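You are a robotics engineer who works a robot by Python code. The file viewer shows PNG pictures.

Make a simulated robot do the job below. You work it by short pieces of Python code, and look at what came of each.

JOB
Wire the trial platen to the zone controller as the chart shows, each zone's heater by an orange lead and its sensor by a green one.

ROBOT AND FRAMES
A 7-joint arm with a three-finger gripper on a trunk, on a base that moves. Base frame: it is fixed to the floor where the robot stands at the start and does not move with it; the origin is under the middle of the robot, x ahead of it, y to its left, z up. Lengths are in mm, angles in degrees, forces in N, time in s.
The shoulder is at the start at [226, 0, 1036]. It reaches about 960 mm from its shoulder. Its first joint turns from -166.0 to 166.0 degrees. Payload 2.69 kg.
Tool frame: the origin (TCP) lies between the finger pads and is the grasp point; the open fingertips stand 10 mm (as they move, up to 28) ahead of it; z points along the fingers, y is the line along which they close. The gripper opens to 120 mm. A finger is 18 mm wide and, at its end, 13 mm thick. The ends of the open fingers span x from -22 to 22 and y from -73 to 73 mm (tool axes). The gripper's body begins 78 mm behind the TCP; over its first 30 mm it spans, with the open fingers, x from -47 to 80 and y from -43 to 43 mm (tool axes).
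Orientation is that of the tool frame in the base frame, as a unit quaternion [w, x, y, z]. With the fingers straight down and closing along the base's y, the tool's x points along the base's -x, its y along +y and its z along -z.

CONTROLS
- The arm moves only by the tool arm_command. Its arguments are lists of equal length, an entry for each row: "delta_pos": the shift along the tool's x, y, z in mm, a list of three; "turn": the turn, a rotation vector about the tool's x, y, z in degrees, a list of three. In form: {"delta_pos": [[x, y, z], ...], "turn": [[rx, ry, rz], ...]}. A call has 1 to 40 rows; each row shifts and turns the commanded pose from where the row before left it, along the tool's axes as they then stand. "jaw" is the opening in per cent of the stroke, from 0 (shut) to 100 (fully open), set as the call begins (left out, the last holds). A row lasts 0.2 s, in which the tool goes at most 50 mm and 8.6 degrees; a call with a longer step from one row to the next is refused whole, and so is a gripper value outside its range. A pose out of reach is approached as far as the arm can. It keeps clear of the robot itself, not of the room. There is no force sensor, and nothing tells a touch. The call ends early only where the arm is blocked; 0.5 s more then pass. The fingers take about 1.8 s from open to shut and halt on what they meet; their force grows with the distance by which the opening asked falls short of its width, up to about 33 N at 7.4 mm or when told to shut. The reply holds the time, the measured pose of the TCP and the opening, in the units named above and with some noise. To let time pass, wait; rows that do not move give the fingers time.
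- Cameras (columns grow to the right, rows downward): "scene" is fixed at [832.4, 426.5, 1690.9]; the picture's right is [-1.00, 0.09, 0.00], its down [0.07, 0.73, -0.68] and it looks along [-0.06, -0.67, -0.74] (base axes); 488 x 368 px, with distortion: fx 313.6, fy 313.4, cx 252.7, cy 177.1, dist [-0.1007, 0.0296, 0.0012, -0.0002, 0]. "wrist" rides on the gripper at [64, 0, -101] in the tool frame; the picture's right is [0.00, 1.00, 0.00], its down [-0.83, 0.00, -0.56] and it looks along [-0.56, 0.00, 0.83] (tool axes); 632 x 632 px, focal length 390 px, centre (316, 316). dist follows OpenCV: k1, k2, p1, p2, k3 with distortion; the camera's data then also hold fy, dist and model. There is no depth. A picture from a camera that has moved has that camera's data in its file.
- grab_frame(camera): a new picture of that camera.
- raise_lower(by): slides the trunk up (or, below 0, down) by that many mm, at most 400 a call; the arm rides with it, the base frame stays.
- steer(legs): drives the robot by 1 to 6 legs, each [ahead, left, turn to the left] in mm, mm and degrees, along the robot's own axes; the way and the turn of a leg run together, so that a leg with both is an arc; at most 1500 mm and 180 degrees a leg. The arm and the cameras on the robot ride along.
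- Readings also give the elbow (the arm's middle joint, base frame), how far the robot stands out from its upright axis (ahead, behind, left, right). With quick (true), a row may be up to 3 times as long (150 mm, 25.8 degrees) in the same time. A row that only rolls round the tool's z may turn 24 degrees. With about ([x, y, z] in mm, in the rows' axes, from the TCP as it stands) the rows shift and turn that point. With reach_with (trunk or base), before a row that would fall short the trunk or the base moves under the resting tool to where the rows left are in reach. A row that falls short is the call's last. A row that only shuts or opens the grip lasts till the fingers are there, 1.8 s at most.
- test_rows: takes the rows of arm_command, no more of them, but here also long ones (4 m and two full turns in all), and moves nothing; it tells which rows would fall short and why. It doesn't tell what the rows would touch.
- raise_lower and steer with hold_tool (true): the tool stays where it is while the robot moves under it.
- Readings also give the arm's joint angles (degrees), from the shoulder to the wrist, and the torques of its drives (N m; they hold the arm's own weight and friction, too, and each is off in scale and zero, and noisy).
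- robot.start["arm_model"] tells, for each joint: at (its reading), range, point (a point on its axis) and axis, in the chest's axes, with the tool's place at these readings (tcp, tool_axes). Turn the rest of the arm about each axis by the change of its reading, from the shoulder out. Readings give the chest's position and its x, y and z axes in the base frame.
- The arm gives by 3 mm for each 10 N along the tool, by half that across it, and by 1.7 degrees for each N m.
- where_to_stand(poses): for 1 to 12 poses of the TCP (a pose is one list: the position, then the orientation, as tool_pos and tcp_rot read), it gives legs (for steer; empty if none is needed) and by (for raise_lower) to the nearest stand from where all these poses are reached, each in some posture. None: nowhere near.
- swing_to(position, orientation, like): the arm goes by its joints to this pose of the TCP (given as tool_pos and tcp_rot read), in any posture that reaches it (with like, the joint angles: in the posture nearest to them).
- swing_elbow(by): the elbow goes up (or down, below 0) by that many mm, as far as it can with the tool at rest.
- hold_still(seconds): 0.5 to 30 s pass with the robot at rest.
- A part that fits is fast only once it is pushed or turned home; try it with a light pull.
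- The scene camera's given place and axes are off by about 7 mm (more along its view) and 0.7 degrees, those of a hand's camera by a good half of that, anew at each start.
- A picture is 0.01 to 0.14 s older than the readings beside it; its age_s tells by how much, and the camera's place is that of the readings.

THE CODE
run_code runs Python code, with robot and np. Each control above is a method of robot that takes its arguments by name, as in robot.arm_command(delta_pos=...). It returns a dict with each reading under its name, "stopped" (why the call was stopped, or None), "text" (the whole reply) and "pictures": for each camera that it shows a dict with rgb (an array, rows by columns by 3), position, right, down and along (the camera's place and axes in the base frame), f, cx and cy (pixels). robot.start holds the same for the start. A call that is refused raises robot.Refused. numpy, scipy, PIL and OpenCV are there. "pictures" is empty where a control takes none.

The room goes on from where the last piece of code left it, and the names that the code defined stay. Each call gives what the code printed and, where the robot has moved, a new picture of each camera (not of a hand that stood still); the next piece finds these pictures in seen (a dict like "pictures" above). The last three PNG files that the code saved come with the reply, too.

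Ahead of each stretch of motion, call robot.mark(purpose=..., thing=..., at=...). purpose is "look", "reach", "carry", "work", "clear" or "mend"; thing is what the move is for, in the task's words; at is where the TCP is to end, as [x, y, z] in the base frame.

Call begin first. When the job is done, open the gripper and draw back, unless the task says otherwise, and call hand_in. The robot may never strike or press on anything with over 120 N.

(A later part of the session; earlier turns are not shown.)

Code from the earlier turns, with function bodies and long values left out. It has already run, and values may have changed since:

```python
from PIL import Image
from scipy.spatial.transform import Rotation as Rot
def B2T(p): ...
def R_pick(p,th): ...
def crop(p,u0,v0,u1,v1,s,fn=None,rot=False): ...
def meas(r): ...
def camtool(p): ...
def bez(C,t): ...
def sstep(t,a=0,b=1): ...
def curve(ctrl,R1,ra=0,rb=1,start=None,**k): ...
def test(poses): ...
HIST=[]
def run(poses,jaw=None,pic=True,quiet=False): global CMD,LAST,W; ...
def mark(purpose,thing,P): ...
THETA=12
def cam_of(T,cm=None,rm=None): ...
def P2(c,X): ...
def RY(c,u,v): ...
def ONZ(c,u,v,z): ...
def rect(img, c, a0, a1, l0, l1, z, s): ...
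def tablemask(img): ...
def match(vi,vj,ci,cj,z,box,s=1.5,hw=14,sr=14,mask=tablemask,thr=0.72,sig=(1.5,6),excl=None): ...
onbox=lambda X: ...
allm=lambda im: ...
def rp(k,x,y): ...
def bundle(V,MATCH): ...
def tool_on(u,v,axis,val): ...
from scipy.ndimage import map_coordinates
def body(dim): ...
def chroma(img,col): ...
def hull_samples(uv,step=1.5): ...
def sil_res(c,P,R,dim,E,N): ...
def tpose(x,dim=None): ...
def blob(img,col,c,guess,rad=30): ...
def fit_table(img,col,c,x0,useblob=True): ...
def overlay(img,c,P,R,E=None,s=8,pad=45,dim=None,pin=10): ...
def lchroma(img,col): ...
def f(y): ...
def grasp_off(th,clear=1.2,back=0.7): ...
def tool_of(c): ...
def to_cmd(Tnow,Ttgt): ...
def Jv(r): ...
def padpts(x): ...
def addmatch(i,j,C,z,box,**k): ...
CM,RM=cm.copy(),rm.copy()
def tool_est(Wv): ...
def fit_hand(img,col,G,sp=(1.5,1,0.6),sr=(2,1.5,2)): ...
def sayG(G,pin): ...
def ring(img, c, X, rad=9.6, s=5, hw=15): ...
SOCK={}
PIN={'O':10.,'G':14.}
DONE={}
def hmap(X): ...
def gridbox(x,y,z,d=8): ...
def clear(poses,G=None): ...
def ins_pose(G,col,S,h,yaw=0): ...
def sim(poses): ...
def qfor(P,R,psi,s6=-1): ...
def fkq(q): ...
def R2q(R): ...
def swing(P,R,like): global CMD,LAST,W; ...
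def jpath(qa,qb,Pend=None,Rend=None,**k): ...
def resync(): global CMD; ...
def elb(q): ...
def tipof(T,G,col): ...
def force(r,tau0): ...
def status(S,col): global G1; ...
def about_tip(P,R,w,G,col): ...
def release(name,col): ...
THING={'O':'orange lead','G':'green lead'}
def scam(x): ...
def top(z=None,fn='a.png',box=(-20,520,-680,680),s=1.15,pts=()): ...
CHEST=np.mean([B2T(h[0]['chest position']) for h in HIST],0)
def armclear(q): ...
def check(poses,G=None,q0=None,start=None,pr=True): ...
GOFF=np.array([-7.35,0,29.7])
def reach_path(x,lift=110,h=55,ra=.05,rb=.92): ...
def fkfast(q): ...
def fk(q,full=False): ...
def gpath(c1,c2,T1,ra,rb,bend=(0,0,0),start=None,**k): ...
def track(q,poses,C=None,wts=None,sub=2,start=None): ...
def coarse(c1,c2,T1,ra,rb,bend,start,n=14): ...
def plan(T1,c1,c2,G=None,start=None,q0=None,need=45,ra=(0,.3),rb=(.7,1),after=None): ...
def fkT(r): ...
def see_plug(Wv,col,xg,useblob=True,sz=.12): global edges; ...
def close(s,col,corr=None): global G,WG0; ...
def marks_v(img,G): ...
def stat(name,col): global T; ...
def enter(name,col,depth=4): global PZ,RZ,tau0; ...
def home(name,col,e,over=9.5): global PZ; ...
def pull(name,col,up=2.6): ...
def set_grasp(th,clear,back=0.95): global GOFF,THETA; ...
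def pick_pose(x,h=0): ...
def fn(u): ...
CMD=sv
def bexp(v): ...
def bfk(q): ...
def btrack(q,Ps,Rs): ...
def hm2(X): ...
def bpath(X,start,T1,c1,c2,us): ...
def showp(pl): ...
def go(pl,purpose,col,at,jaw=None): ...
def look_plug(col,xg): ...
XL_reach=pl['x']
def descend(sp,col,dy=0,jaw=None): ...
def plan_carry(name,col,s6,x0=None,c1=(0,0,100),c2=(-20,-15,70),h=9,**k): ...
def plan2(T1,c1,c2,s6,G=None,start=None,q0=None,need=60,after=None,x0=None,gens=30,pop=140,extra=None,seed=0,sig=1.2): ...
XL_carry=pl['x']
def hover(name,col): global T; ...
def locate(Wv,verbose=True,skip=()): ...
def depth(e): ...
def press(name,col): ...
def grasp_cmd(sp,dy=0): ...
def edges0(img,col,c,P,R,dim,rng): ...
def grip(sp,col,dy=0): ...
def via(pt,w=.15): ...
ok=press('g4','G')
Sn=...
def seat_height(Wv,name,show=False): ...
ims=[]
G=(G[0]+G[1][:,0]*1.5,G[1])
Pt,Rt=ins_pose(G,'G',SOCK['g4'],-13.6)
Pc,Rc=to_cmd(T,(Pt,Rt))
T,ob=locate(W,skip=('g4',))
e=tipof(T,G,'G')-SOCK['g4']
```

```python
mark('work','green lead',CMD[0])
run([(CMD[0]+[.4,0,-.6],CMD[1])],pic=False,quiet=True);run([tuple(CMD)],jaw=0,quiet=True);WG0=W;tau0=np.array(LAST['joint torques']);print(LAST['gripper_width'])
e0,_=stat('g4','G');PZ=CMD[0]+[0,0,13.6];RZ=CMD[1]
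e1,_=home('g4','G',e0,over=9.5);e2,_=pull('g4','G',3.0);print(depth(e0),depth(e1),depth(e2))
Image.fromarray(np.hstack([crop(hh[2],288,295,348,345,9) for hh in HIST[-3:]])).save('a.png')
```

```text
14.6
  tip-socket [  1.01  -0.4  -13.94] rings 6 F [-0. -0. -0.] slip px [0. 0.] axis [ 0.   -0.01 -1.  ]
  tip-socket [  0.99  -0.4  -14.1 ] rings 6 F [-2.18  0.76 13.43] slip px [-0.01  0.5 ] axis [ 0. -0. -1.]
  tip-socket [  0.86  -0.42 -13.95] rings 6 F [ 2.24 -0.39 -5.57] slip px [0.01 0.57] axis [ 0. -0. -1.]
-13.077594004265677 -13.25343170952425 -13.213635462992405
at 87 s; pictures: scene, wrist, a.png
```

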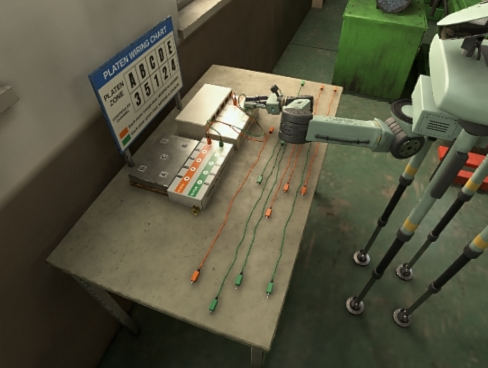

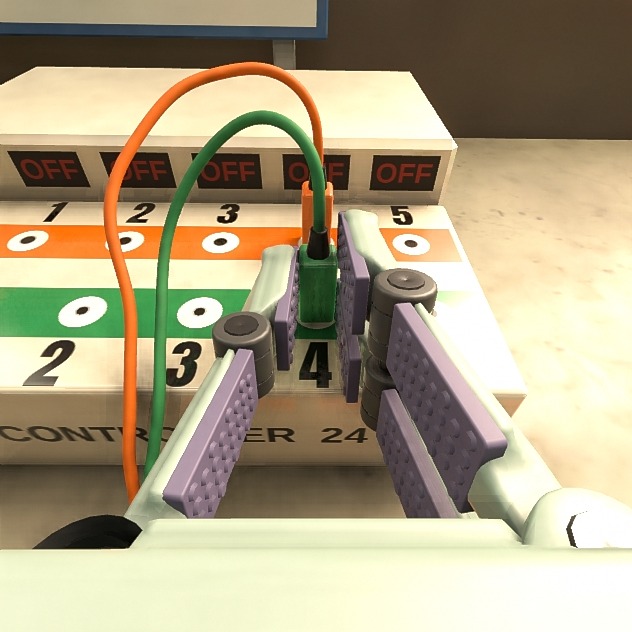

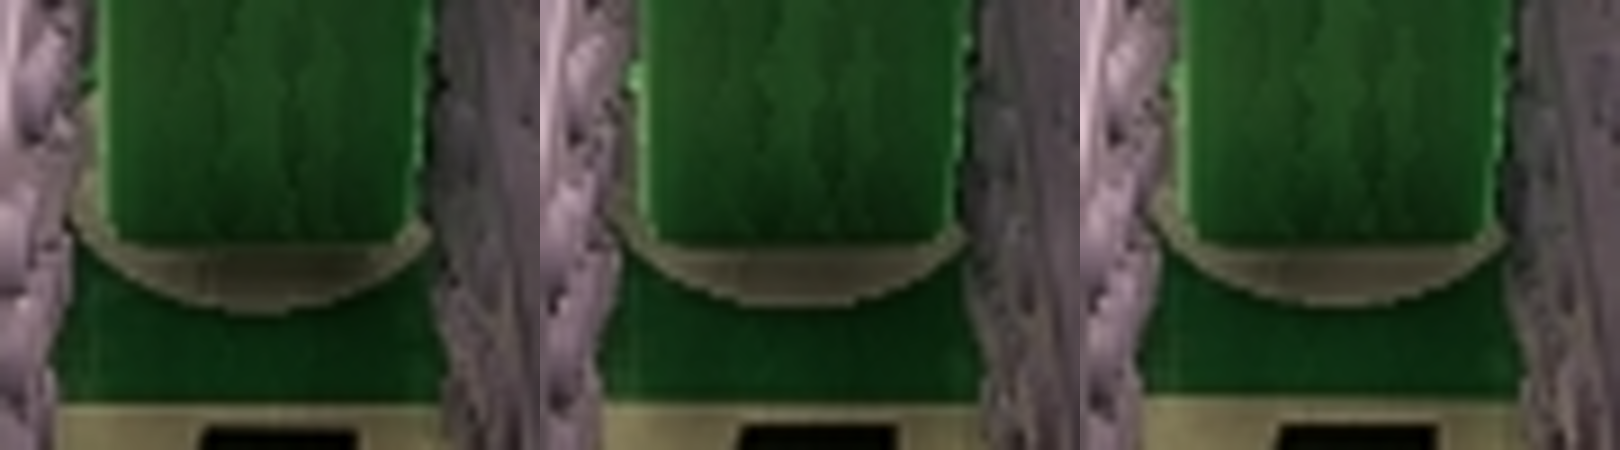

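```python
release('g4','G')
set_grasp(7,4.6,1.25)
def grasp_cmd(sp,dy=0):
    R=R_pick(sp['R'][:,0],THETA);return to_cmd(sp['T'],(sp['P']-R@(GOFF+[0.15,dy,0]),R))
def grip(sp,col,dy=0):
    s=descend(sp,col,dy);off=s['G'][0]-GOFF;ds=off@s['G'][1][:,0]
    if np.linalg.norm(off)>4 or s['rms']>.6: print('LOOK FIRST');return s,False
    need=ds<-.55 or ds>.9 or off[2]>1.6 or abs(off[1])>2.2
    close(s,col,[off[0]+.2*np.sign(off[0]),off[1],max(off[2]-.4,-.8)] if need else None)
    return s,13<LAST['gripper_width']<14.9
xg=[252,-171,-88]
pl=plan2(pick_pose(xg,50),[-40,0,50],[0,0,50],-1,after=pick_pose(xg)[0],need=70);showp(pl)
if go(pl,'reach','O',pick_pose(xg)[0]): sp=look_plug('O',xg)
```

```text
t 89.3 stop None w 21.2 cmd [ 308.12 -223.01  939.05] q [-29.6, 105.2, 106.3, 131.3, -15.2, -94.3, 66.5] chestz 1036.0
   pos [-0.31  1.41  0.35] [0.27 0.03 0.08] | fk [-0.2   0.57  1.31] [ 0.24 -0.05  0.02] | cam [-0.8   0.96  2.17] [-0.04  0.01  0.11]
grasp 7 [-7.99  0.   29.56]
cost 17.4 [-0.9 -0.6  1.   0.9 -1.  -0.9  1.   0.   0.2 -0.9 -0.1 -0.  -0.7]
rows 19 hand [96, 101, 97, 92, 87, 83, 80, 78, 77, 76, 76, 76, 76, 76, 76, 74, 71, 63, 54] arm 93 margin 12 minq6 80 maxstep 9 end [-40.  92.  76. 105. -98. -96.  22.] elbz 1056
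robust [(1, 4, 82), (1, 10, 92), (1, 12, 92)] nv [ 0.18  0.6   0.33 -0.   -0.33  0.16 -0.6 ]
[[ -30  106  105  132  -16  -95   67  302 -222  946    0  -12]
 [ -34  106  101  134  -21  -90   67  297 -214  951   -2  -16]
 [ -39  105   96  135  -28  -85   68  295 -205  950   -4  -22]
 [ -42  104   92  134  -36  -81   69  294 -197  948   -5  -28]
 [ -44  103   88  132  -45  -80   70  293 -189  945   -6  -35]
 [ -44  102   85  130  -53  -80   71  292 -183  943   -5  -41]
 [ -44  101   83  127  -60  -82   70  290 -178  940   -4  -46]
 [ -43  100   81  124  -66  -84   68  288 -173  938   -3  -52]
 [ -42  100   80  121  -71  -87   65  286 -170  936   -1  -57]
 [ -41   99   79  118  -76  -89   62  283 -167  934    0  -62]
 [ -40   99   78  115  -80  -91   58  281 -164  933    1  -66]
 [ -39   98   78  112  -84  -93   54  278 -162  931    2  -71]
 [ -39   97   77  110  -87  -95   49  275 -160  930    1  -75]
 [ -38   97   77  107  -90  -96   44  271 -159  928   -3  -79]
 [ -38   96   76  106  -93  -97   39  267 -158  926  -13  -82]
 [ -38   95   76  104  -95  -98   33  263 -158  924  -37  -84]
 [ -39   94   75  104  -98  -98   27  258 -158  920  -71  -84]
 [ -40   92   76  104  -99  -97   22  253 -159  913  -88  -83]
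 [ -40   92   76  105  -98  -96   22  252 -159  904  -88  -83]]
t 93.6 stop None w 21.2 cmd [ 251.6  -159.47  903.9 ] q [-40.2, 91.3, 76.5, 104.9, -97.6, -96.2, 22.2] chestz 1038.5
   pos [-0.93  1.28  0.  ] [-0.13  0.06 -0.06] | fk [-0.87  1.09 -2.42] [-0.05  0.06 -0.12] | cam [-1.51  2.04  1.5 ] [-0.04  0.06  0.18]
  dq [-0. -0.  0.  0.  0. -0.  0.]
  plug at [ 251.47 -168.7   -90.35] free dz [-0.1, -3.4] n 47 rms [0.4, 0.36] in tool [-0.96  0.58 77.86] yaw -2.3
at 94 s; pictures: scene, wrist, a.png
```

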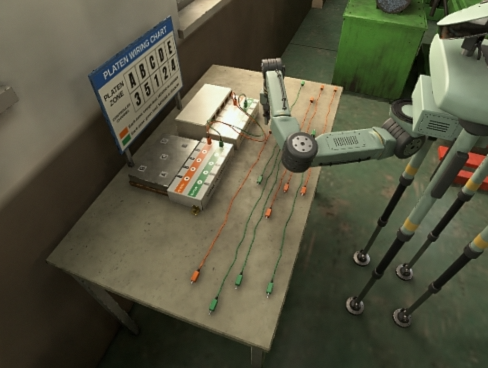

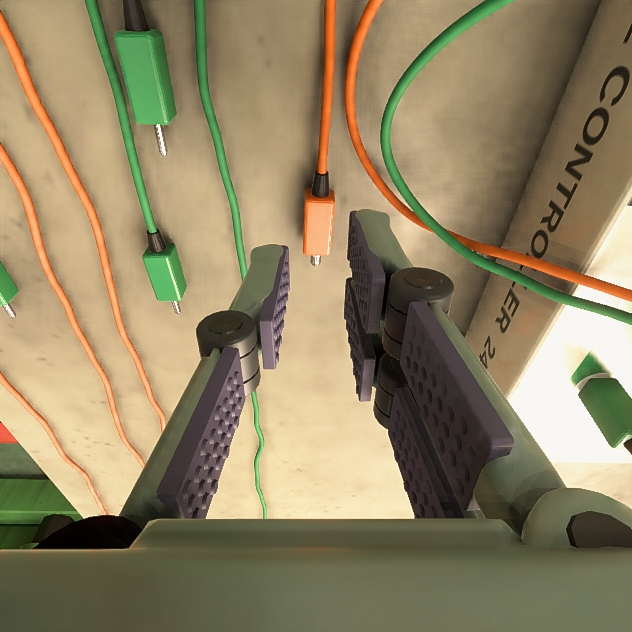

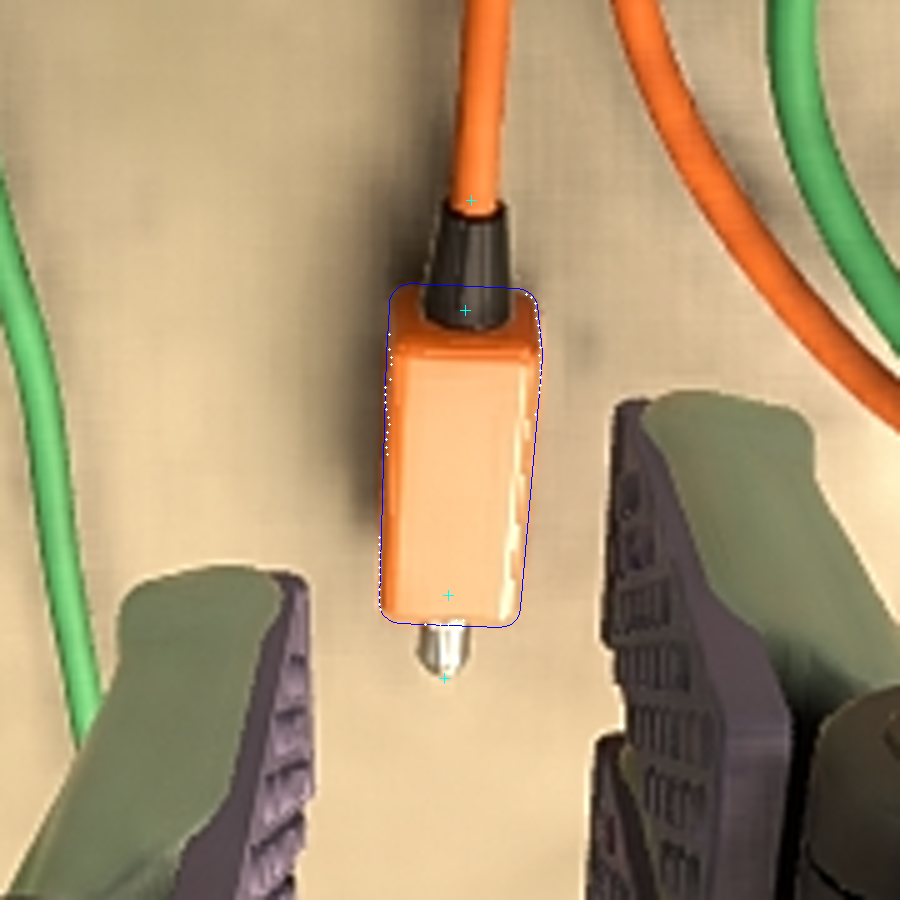

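```python
rows_=[];sv=dict(DONE);DONE.clear()
for r,cmd,Wv in HIST:
    if Wv is None: continue
    T_,ob=locate(Wv,False)
    if len(ob)>=3:
        ch=B2T(r['chest position'])-CHEST
        rows_.append(np.r_[r['t'],T_[0]-fkT(r)[0],T_[0]-meas(r)[0],T_[0]-camtool(Wv)[0],ch,cmd[1][0,2]])
DONE.update(sv);A=np.array(rows_);A=A[A[:,-1]>.9]
print(A[:,[0,3,6,9,12]].round(1).tolist())
for nm,D in(('fk fixed',A[:,1:4]),('fk+chest',A[:,1:4]-A[:,10:13]),('pos',A[:,4:7]),('cam',A[:,7:10])): print(nm,D.mean(0),D.std(0))
for k in range(3):
    M=np.c_[A[:,1+k]-A[:,4+k],A[:,1+k]-A[:,7+k],A[:,10+k],np.ones(len(A))];c=np.linalg.lstsq(M,A[:,1+k],rcond=None)[0];print(k,c,(M@c-A[:,1+k]).std())
```

```text
[[25.8, -1.1, 1.1, -1.6, -1.0], [26.6, -1.8, -0.4, -1.8, -1.0], [27.2, -2.3, -0.1, -1.8, -1.0], [28.5, -1.4, 0.2, -2.0, -1.8], [29.6, -1.2, -1.1, -2.2, -1.8], [29.9, -1.1, -0.9, -1.7, -1.7], [30.6, -2.8, -0.9, -2.3, -3.9], [32.6, -2.0, -0.1, -1.8, -1.8], [44.4, -1.4, -0.3, -2.4, -1.9], [45.5, -1.4, -0.4, -1.7, -1.8], [46.5, -0.2, -1.0, -2.2, -0.7], [47.3, -2.5, -0.9, -1.5, -1.7], [49.2, -3.2, -1.4, -2.1, -1.3], [63.0, -0.1, 0.1, -1.8, -0.3], [64.3, 0.4, -0.0, -1.0, -0.4], [65.5, 0.7, -1.3, -2.1, 0.5], [66.1, -1.8, -1.0, -2.5, -0.7], [68.2, -1.0, -1.4, -2.0, -0.5], [78.4, -2.0, -0.1, -2.4, 0.3], [79.5, -1.0, -0.4, -1.2, 0.3], [80.8, -0.2, -1.4, -2.1, -1.3], [81.4, -2.6, -1.2, -3.3, -1.6], [83.4, 0.7, -1.7, -2.9, 1.9], [84.7, 0.7, -0.5, -2.0, 1.9], [85.9, 1.1, -1.7, -1.9, 1.9], [86.7, 2.5, -1.7, -2.4, 2.8], [87.3, -0.3, -1.6, -2.4, 0.5], [89.3, -1.4, -0.5, -2.3, -0.8]]
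fk fixed [-2.14  0.74 -0.96] [0.48 0.37 1.32]
fk+chest [-2.01  0.61 -0.36] [0.69 0.55 0.89]
pos [-1.79  0.83 -0.73] [0.52 0.57 0.68]
cam [-1.1   0.58 -2.05] [0.59 0.6  0.47]
0 [ 0.3   0.29  0.09 -1.72] 0.31684158127456263
1 [0.16 0.12 0.08 0.72] 0.34358996642037715
2 [ 0.24  0.56  0.1  -1.45] 0.4135512502114484
at 94 s; pictures: none, as the robot has not moved
```

```python
def tool_est(Wv):
    r=Wv['r'];L=[meas(r),fkT(r),camtool(Wv)];ch=B2T(r['chest position'])-CHEST
    P=.28*L[0][0]+.45*(L[1][0]+.2*ch)+.27*L[2][0];P[2]=.28*L[0][0][2]+.22*(L[1][0][2]+ch[2]+.4)+.5*(L[2][0][2]-1.2)
    return P,Rot.from_matrix([l[1] for l in L]).mean([.3,.45,.25]).as_matrix()
LOCB=np.array([-1.75,.72,-.8])
closed=[h for i,h in enumerate(HIST) if h[2] is not None and h[0]['gripper_width']<15 and h[1][0][2]<860]
zs=[]
for h,g in zip(closed,([-7.05,0,30.15],[-7.55,0,28.45],[-7.3,0,29.1],[-6.3,0,29.8])):
    T_=tool_est(h[2]);zs.append((T_[0]+T_[1]@g)[2]-7);print(h[0]['t'],zs[-1])
ZT=float(np.mean(zs));print(ZT)
sp=see_plug(W,'O',sp['x'])
set_grasp(9,3.2,1.25)
s2,ok=grip(sp,'O')
```

```text
12.6 818.4706894557298
39.9 817.6865670155888
57.0 817.8854050467766
74.4 818.2558487694916
818.0746275718968
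  plug at [ 251.44 -169.54  -90.68] free dz [1.7, -1.9] n 52 rms [0.39, 0.31] in tool [-1.68  0.59 79.78] yaw -2.6
grasp 9 [-7.94  0.   29.19]
t 94.7 stop None w 21.2 cmd [ 252.64 -158.68  852.54] q [-41.7, 86.9, 80.6, 106.2, -93.4, -91.8, 26.1] chestz 1038.7
   pos [0.85 0.34 0.86] [ 0.12 -0.33 -0.06] | fk [ 0.79  0.11 -0.52] [ 0.02 -0.14 -0.1 ] | cam [-0.08  2.08  2.33] [ 0.14 -0.13  0.12]
  plug at [ 252.67 -169.78  -90.76] free dz [-0.5, -0.4] n 127 rms [0.27, 0.46] in tool [-7.21 -0.51 30.48] yaw -0.1
  off [ 0.73 -0.51  1.29] [0.05, 14.85, -9.02, 0.52, 0.01, 0.46, -0.09] [-613.0, 0.0]
  width 13.9 dx [ 0.67 -0.09 -0.01 -0.36 -1.56  0.07] sd 0.27
  plug [-7.87 -0.09 30.6 ] pitch 7.29 yaw 0.07 roll 0.36 tip [-32.67  -0.05  33.77]
  plug [-8.05 -0.1  31.15] pitch 4.86 yaw 0.05 roll 0.61 tip [-32.96  -0.08  33.27]
  back 1.3
at 96 s; pictures: scene, wrist, a.png
```

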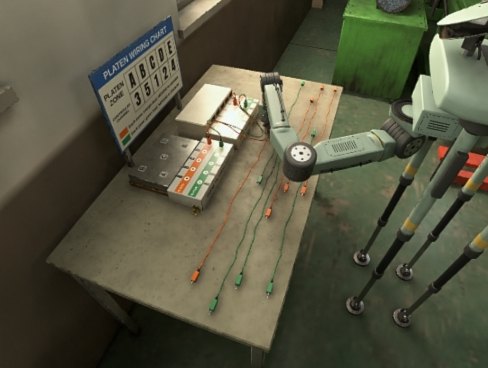

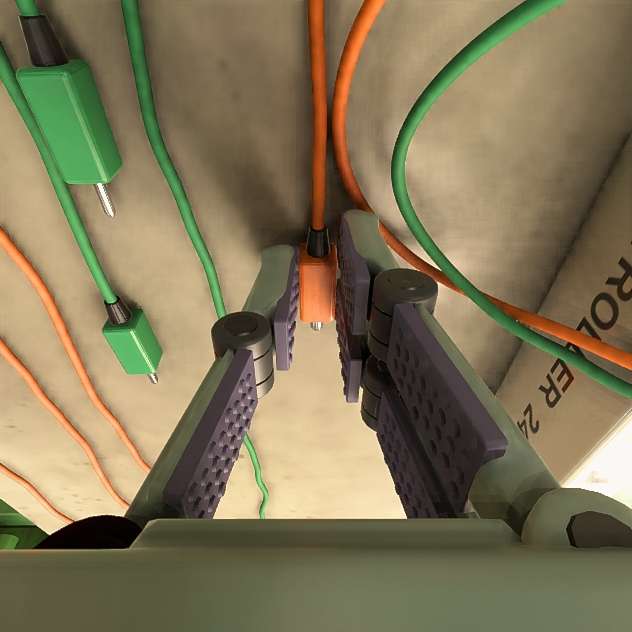

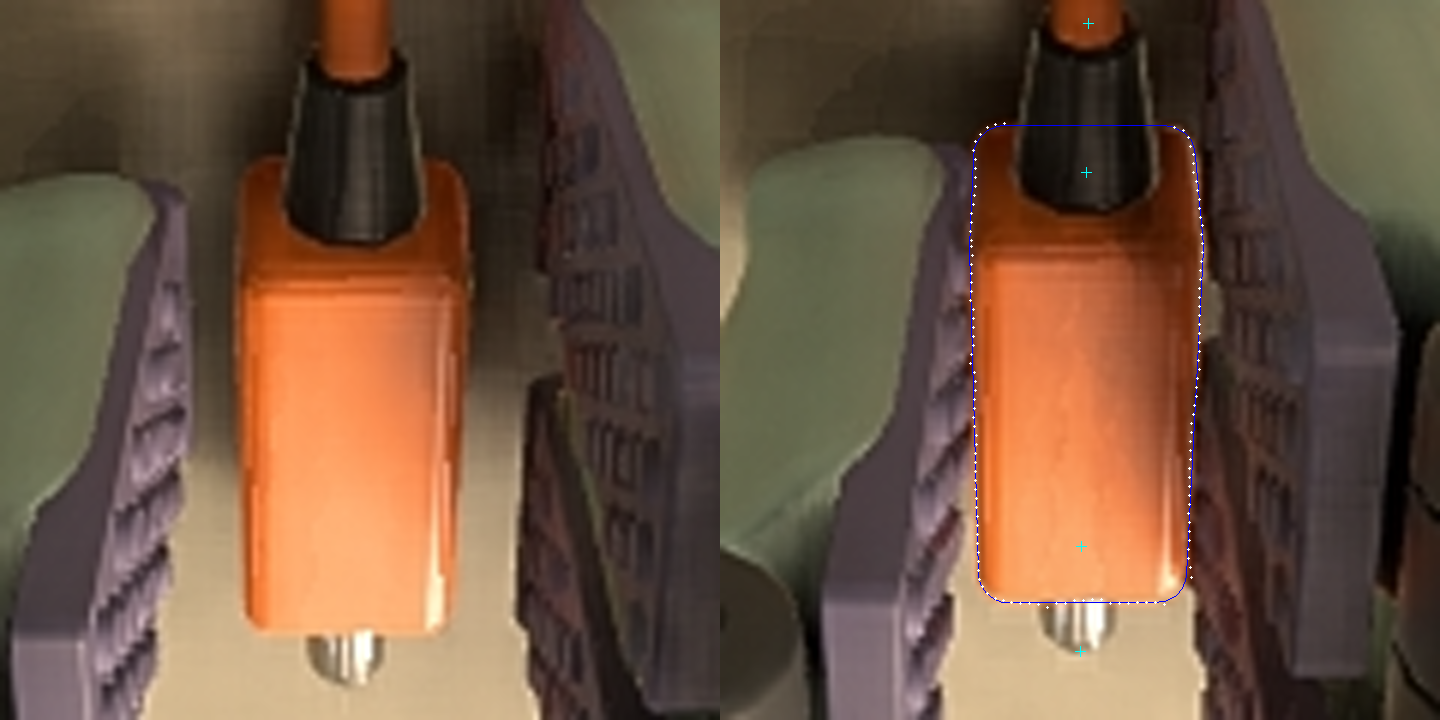

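```python
def refit(s,col):
    global G
    p=s['G'][1][:,0].copy();p[1]=0;p/=np.linalg.norm(p);up=np.array([-p[2],0,p[0]]);Gp=(s['G'][0]*[1,0,1],np.stack([p,np.cross(up,p),up],1))
    G,dx,E,sd=fit_hand(WG0['rgb'],col,Gp,sp=(1.5,.15,.15),sr=(.3,.04,.1));print('  width',LAST['gripper_width'],'dx',dx,'sd %.2f'%sd);sayG(G,PIN[col])
    print('  back %.1f'%((G[0]+15*G[1][:,0]-[-22,0,28.3])@G[1][:,0]));return E
def close(s,col,corr=None):
    global WG0
    if corr is not None:
        P=CMD[0]+CMD[1]@np.array(corr,float);mark('reach',THING[col],P);run([(P,CMD[1])],quiet=True);s=see_plug(W,col,s['x'],False,.2)
    Wb=W;run([tuple(CMD)],jaw=0,quiet=True);WG0=W;E=refit(s,col)
    Image.fromarray(np.hstack([crop(Wb,258,215,378,345,5),crop(W,258,215,378,345,5),np.pad(overlay(W['rgb'],(CM,RM),*G,E,s=5,pad=60,pin=PIN[col]),((0,50),(0,0),(0,0)))])).save('a.png')
refit(s2,'O')
pl=plan_carry('o2','O',-1,c1=(0,0,90),c2=(-70,20,60),extra=via([320,-112,965]));showp(pl)
if go(pl,'carry','O',pl['T'][0]): e=hover('o2','O')
```

```text
width 13.9 dx [ 0.78 -0.07  0.04 -0.17 -0.01  0.05] sd 0.32
  plug [-7.99 -0.07 30.56] pitch 8.84 yaw 0.05 roll 0.17 tip [-32.7   -0.05  34.41]
  back 1.5
cost 18.1 [-0.8 -0.7  1.2  0.5  1.1 -1.3  1.2  0.4 -0.5 -0.5 -0.5  0.6  0.3]
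rows 18 hand [7, 27, 43, 55, 67, 78, 89, 71, 52, 52, 49, 47, 44, 40, 35, 26, 11, 5] arm 61 margin 15 minq6 73 maxstep 10 end [-42. 105. 111. 120.  -4. -73.  66.] elbz 1116
robust [(1, 11, 61), (1, 15, 61), (1, 11, 61)] nv [-0.09  0.56  0.43 -0.   -0.42  0.56  0.03]
[[ -41   88   80  106  -94  -93   26  253 -158  862  -89  -81]
 [ -41   90   78  106  -94  -94   28  259 -156  883  -66  -83]
 [ -40   94   78  107  -91  -95   32  267 -152  901  -21  -82]
 [ -40   96   78  108  -88  -95   36  275 -148  915    2  -78]
 [ -40   99   78  110  -85  -95   40  284 -144  928   11  -73]
 [ -40  101   79  111  -81  -95   44  293 -139  941   14  -67]
 [ -41  103   80  113  -77  -94   49  304 -134  952   15  -62]
 [ -42  104   80  114  -73  -92   54  316 -129  963   15  -56]
 [ -43  106   82  115  -68  -89   58  329 -124  971   14  -51]
 [ -44  107   83  117  -63  -87   62  341 -120  976   13  -45]
 [ -44  107   86  119  -56  -84   64  351 -118  977   11  -39]
 [ -45  108   89  122  -49  -81   65  358 -117  975   10  -34]
 [ -46  108   93  124  -41  -79   66  365 -116  971    8  -28]
 [ -46  109   97  125  -31  -77   66  372 -117  966    6  -22]
 [ -45  108  102  126  -22  -76   66  379 -118  959    4  -17]
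 [ -44  108  107  125  -11  -75   66  388 -120  948    1  -11]
 [ -42  106  111  122   -5  -73   66  403 -125  931    0   -9]
 [ -42  105  111  120   -4  -73   66  410 -127  925    0   -9]]
t 99.5 stop None w 13.9 cmd [ 410.19 -127.2   925.28] q [-41.7, 104.9, 111.3, 120.1, -4.6, -72.5, 65.8] chestz 1036.0
   pos [-0.08 -0.09  0.62] [-0.04  0.21 -0.24] | fk [ 0.42 -0.71  1.01] [-0.06  0.07 -0.2 ] | cam [0.13 1.05 0.86] [-0.31  0.06 -0.12]
  dq [-0.  0. -0. -0. -0.  0. -0.]
  locate [ 0.44  0.34  0.13  0.   -0.02 -0.04] [('o1', 53), ('o2', 82), ('g2', 90)] maxres 0.26
  tip-socket [-0.21 -0.47  8.42] axis [-0. -0. -1.] slip px [-0.75 -0.18]
at 100 s; pictures: scene, wrist, a.png
```

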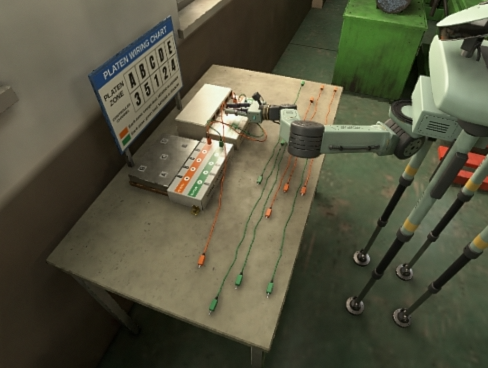

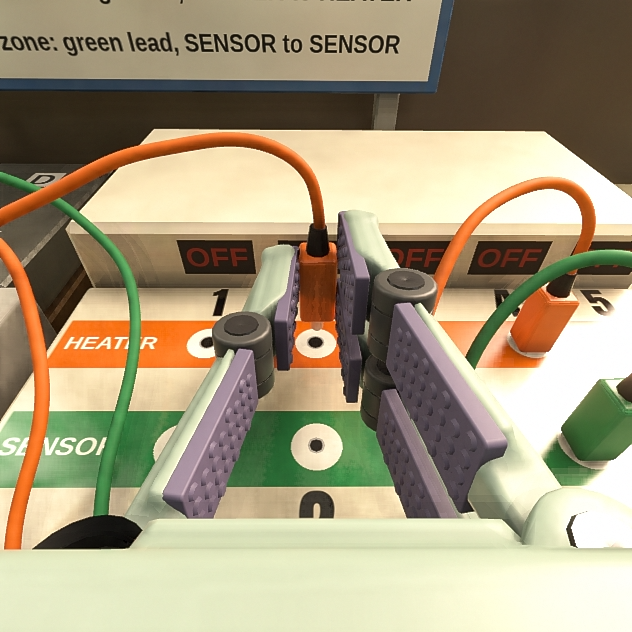

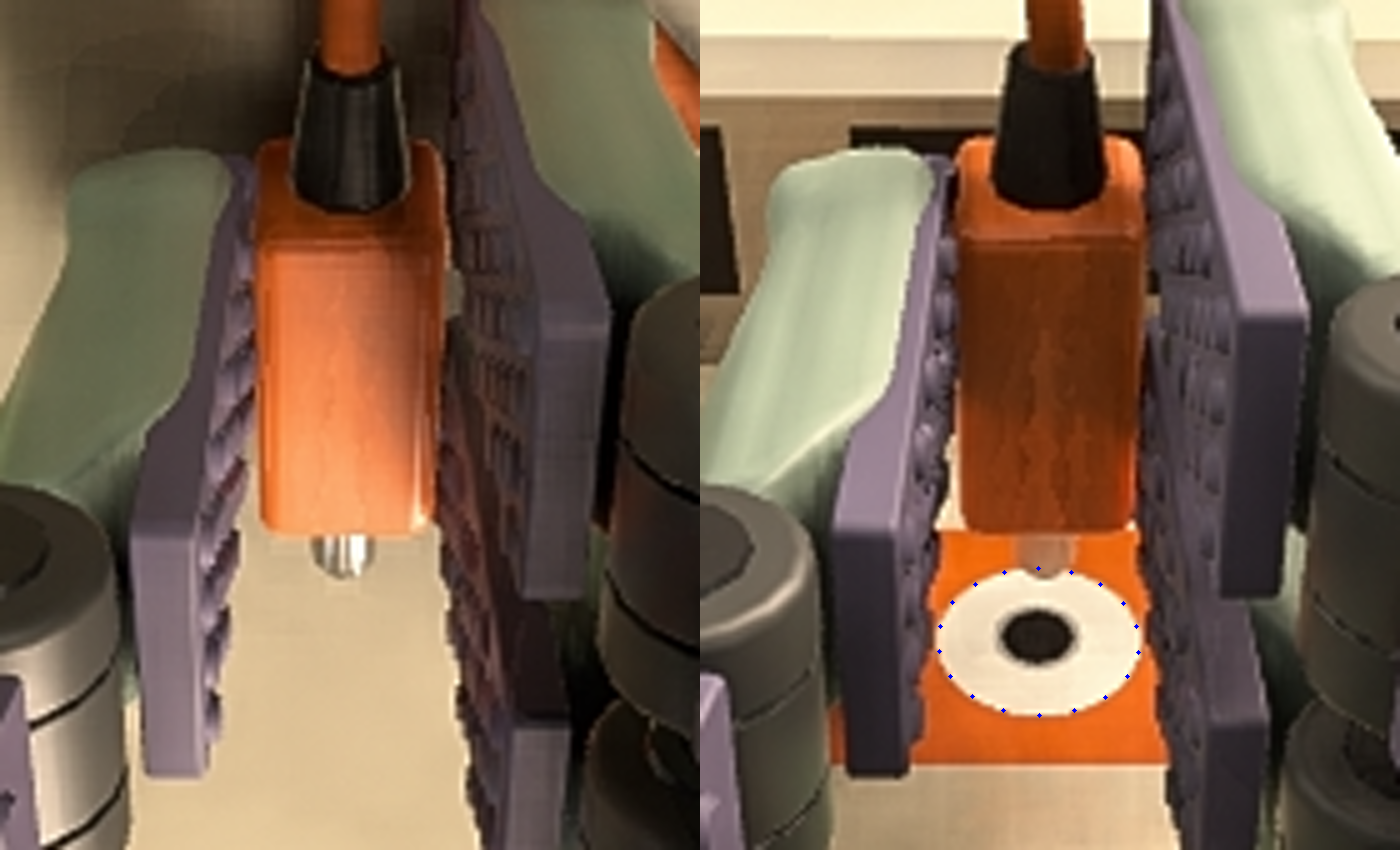

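```python
def press(name,col):
    e,Fo=enter(name,col)
    if e[2]>-1.2 or np.hypot(*e[:2])>1.9: print('NOT ENTERED');return False
    e1,Fo=home(name,col,e);print('  depth %.2f'%depth(e1))
    if depth(e1)>-PIN[col]+.45: print('NOT HOME');crop(W,258,215,378,345,6,'a.png');return False
    e2,Fo=pull(name,col,3.0);Image.fromarray(np.hstack([crop(hh[2],278,265,358,345,6) for hh in HIST[-2:]])).save('a.png')
    ok=abs(depth(e2)-depth(e1))<.5 and Fo[2]<-1.2;print('HOLDS' if ok else 'CHECK','depth %.2f'%depth(e2));return ok
def finish(name,col):
    global Sn
    if press(name,col):
        release(name,col);print('gap',np.round(seat_height(W,name)[:2],2));Sn=top(fn='c.png');crop(Sn,160,70,320,230,7,'b.png')
finish('o2','O')
```

```text
tip-socket [ 0.74 -0.05 -3.  ] rings 3 F [1.28 0.71 3.04] slip px [-0.44  0.06] axis [ 0. -0. -1.]
  tip-socket [  0.68  -0.13 -10.88] rings 3 F [ 2.14  0.71 16.63] slip px [-0.43  5.1 ] axis [ 0.  0. -1.]
  depth -10.30
  tip-socket [  0.4   -0.18 -10.85] rings 3 F [ 5.33 -0.74 -4.37] slip px [-0.43  5.27] axis [-0. -0. -1.]
HOLDS depth -10.51
t 104.2 stop None w 21.4 cmd [ 355.34 -126.8   937.81] q [-44.8, 107.0, 109.6, 130.6, -5.7, -79.6, 65.4] chestz 1036.4
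   pos [-0.75 -1.39  1.29] [-0.07 -0.01 -0.09] | fk [-0.8  -0.63  0.98] [-0.07  0.07 -0.1 ] | cam [-1.15 -0.5   3.12] [-0.35  0.02 -0.03]
gap [0.45 0.39]
at 104 s; pictures: scene, wrist, a.png, c.png, b.png
```

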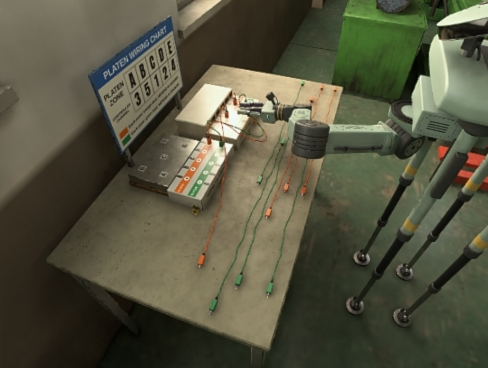

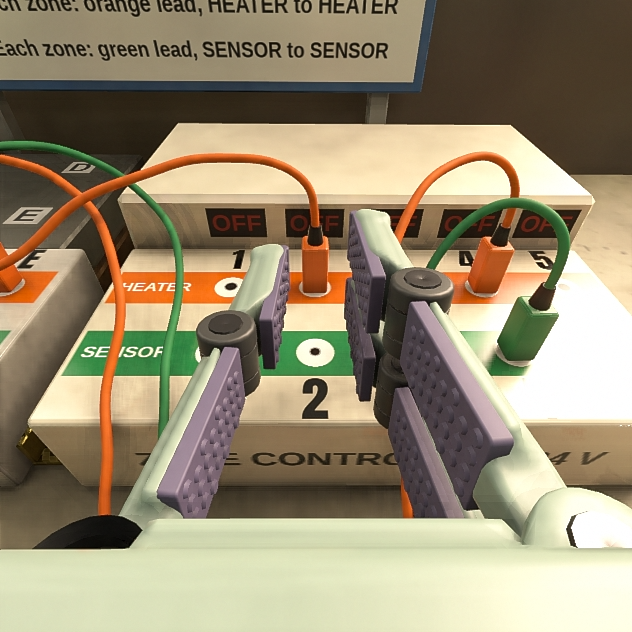

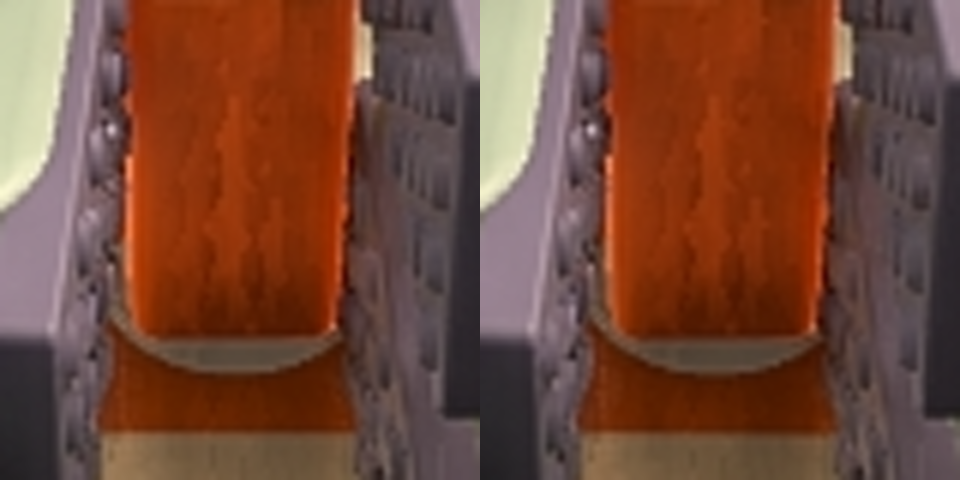

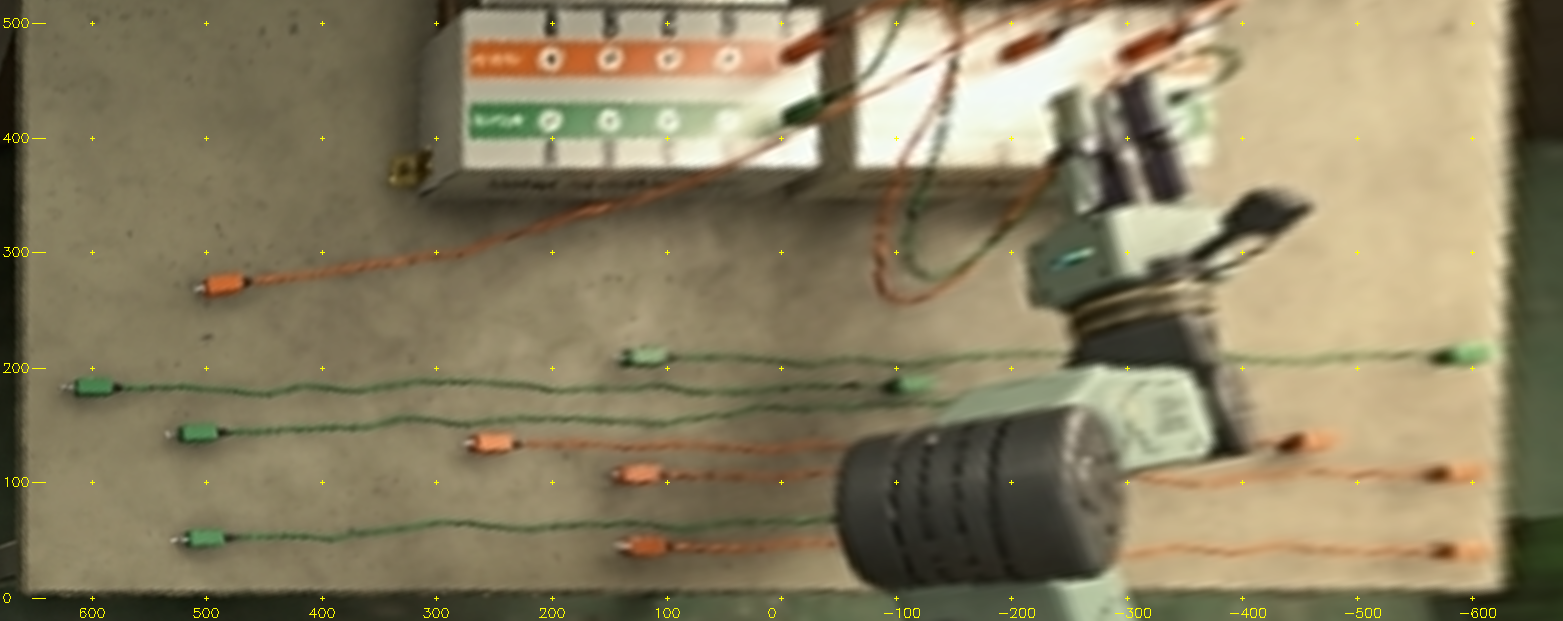

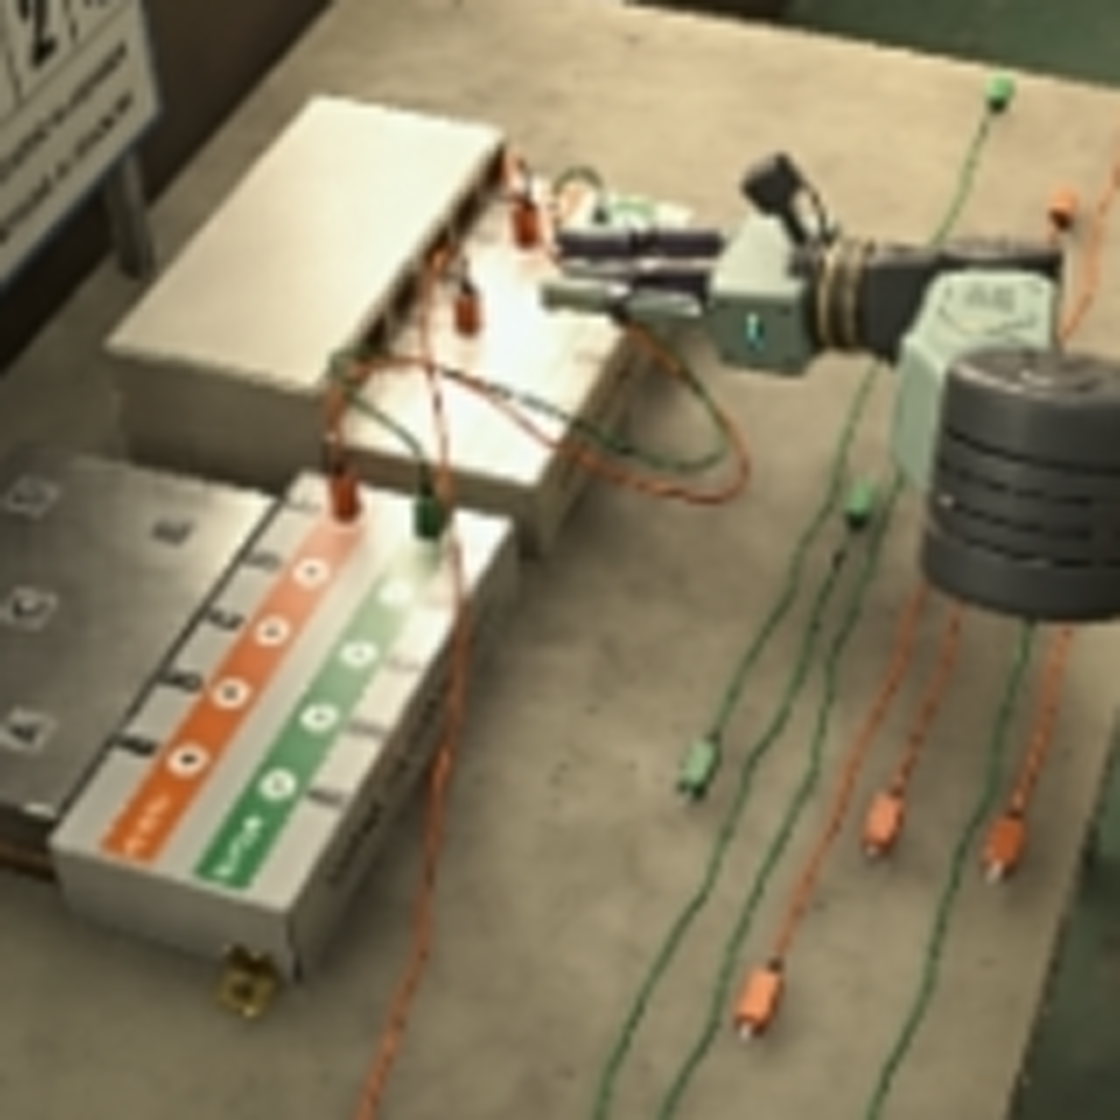

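```python
set_grasp(12,2.3,1.1)
xg=[272,484,98]
pl=plan2(pick_pose(xg,50),[-90,0,60],[0,0,70],+1,after=pick_pose(xg)[0],need=75,x0=XL_reach,sig=.9);showp(pl)
```

```text
grasp 12 [-7.48  0.   29.76]
cost 26.4 [-1.  -1.   0.5 -0.  -0.6 -1.5  1.4 -0.1 -0.9 -0.6 -0.5 -0.4  0. ]
rows 20 hand [37, 47, 56, 99, 100, 103, 106, 102, 98, 95, 93, 91, 89, 88, 87, 86, 83, 74, 60, 52] arm 78 margin 7 minq6 6 maxstep 14 end [-63. 111. 119.  49.  66.  81. 102.] elbz 1151
robust [(1, 0, 78), (1, 3, 78), (1, 2, 78)] nv [ 0.22  0.6   0.36 -0.   -0.18  0.06 -0.65]
[[ -45  108  109  132   -6  -80   65  348 -125  943    0   -9]
 [ -52  110  109  136   -2  -76   65  331 -108  953   -3   -8]
 [ -62  114  110  140    7  -63   65  318  -73  958  -10   -7]
 [ -73  116  111  139   17  -49   63  310  -34  961  -15   -7]
 [ -82  117  110  137   27  -35   61  305    6  961  -19   -9]
 [ -89  116  107  133   35  -22   59  301   45  961  -22  -13]
 [ -95  113  103  128   41   -8   58  297   85  960  -24  -17]
 [ -98  110   99  123   45    6   60  295  124  959  -25  -23]
 [ -99  109   96  116   45   19   63  292  164  957  -26  -30]
 [ -98  110   95  110   45   30   67  290  201  955  -26  -37]
 [ -96  112   95  103   45   39   70  288  236  953  -26  -44]
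 [ -93  113   97   96   46   47   73  286  269  950  -26  -51]
 [ -89  115   99   89   47   55   77  284  301  948  -25  -59]
 [ -85  116  102   82   49   62   80  283  331  945  -22  -66]
 [ -80  117  105   75   52   68   84  281  360  942  -17  -73]
 [ -75  117  109   68   55   74   89  280  388  938   -3  -79]
 [ -70  116  113   61   59   78   93  278  416  932   35  -83]
 [ -66  114  117   54   63   81   99  276  446  924   84  -81]
 [ -63  112  119   49   66   82  102  274  468  911   98  -78]
 [ -63  111  119   49   66   81  102  274  471  903   98  -78]]
at 104 s; pictures: none, as the robot has not moved
```

```python
if go(pl,'reach','O',pick_pose(xg)[0]):
    sp=look_plug('O',xg)
    if sp['rms']<.45 and np.linalg.norm(sp['x'][:2]-xg[:2])<10:
        s2,ok=grip(sp,'O')
        if ok: pl=plan_carry('oD','O',-1,x0=XL_carry,c2=(-80,-25,70),extra=via([280,60,990],.08));showp(pl)
```

```text
t 108.7 stop None w 21.4 cmd [273.88 470.63 902.63] q [-64.7, 107.9, 111.0, 48.3, 74.7, 84.7, 101.3] chestz 1036.7
   pos [-0.73  0.68  0.97] [ 0.05  0.03 -0.01] | fk [-0.53  1.23  0.67] [0.09 0.06 0.22] | cam [-1.92  1.71  1.11] [ 0.09 -0.03  0.42]
  dq [-2. -3. -8. -0.  8.  4. -1.]
  plug at [272.24 487.29  97.22] free dz [-0.5, -0.6] n 111 rms [0.13, 0.34] in tool [ 1.38 -1.58 79.56] yaw -1.0
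t 109.8 stop None w 21.4 cmd [274.92 472.75 852.13] q [-65.2, 104.3, 112.3, 50.2, 76.6, 80.5, 100.4] chestz 1036.7
   pos [ 0.46 -0.31  1.17] [0.22 0.09 0.14] | fk [0.2  0.31 0.65] [0.14 0.05 0.21] | cam [-0.66  0.31  1.65] [0.19 0.05 0.5 ]
  plug at [272.29 486.79  97.  ] free dz [-0.3, -0.0] n 129 rms [0.14, 0.44] in tool [-7.85  0.85 30.34] yaw -0.3
  off [-0.37  0.85  0.58] [0.25, 22.78, -7.48, -3.83, 0.32, 0.13, 0.04] [-613.0, 0.0]
  width 14.0 dx [ 0.79 -0.12  0.18 -0.13  0.   -0.45] sd 0.18
  plug [-8.66 -0.12 30.33] pitch 12.10 yaw -0.45 roll 0.13 tip [-33.1   -0.31  35.57]
  back 2.4
cost 29.8 [-0.6  0.9 -2.3 -5.9  1.1 -2.3  1.8 -1.2 -0.5 -1.1 -0.5 -1.2 -1.6]
rows 23 hand [8, 25, 41, 52, 62, 72, 81, 90, 99, 108, 118, 127, 130, 128, 128, 127, 127, 64, 57, 46, 27, 10, 5] arm 77 margin 13 minq6 2 maxstep 14 end [-71. 108. 111. 118.   5. -42.  63.] elbz 1136
robust [(1, 2, 76), (1, 7, 76), (1, 13, 76)] nv [ 0.11  0.27  0.65  0.   -0.63 -0.28  0.07]
[[-66 105 112  51  76  81 101 274 470 861  96 -79]
 [-69 107 108  56  73  82 101 271 452 881  79 -82]
 [-74 108 103  62  67  81 101 266 421 900   6 -84]
 [-78 107  99  67  62  81 101 261 391 914 -33 -78]
 [-82 106  95  71  57  81 102 257 361 926 -46 -71]
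 [-85 104  91  74  52  80 102 254 331 936 -51 -63]
 [-88 101  88  78  48  79 101 251 301 946 -55 -55]
 [-90  98  85  82  44  78 101 249 270 956 -58 -47]
 [-91  94  83  86  40  76  99 247 238 965 -60 -39]
 [-92  90  82  90  36  73  98 247 206 973 -61 -31]
 [-93  86  81  94  33  68  96 248 173 981 -61 -23]
 [-94  82  81 100  31  61  93 252 141 988 -60 -16]
 [-95  79  82 105  30  52  89 260 112 993 -57 -10]
 [-97  78  84 111  30  41  84 269  91 995 -52  -6]
 [-97  80  87 117  31  29  78 280  78 994 -45  -5]
 [-98  83  91 121  32  16  73 292  70 992 -38  -4]
 [-96  90  95 125  31   2  67 305  67 989 -31  -5]
 [-93  98  99 128  26 -12  64 318  66 984 -24  -6]
 [-88 105 102 129  19 -25  62 334  68 977 -16  -8]
 [-82 110 105 129  11 -35  62 353  74 968  -8 -10]
 [-75 111 109 125   4 -43  62 382  86 950  -1 -12]
 [-72 109 111 120   5 -42  63 404  95 934   0 -12]
 [-71 108 111 118   5 -42  63 411  97 928   0 -12]]
at 111 s; pictures: scene, wrist, a.png
```

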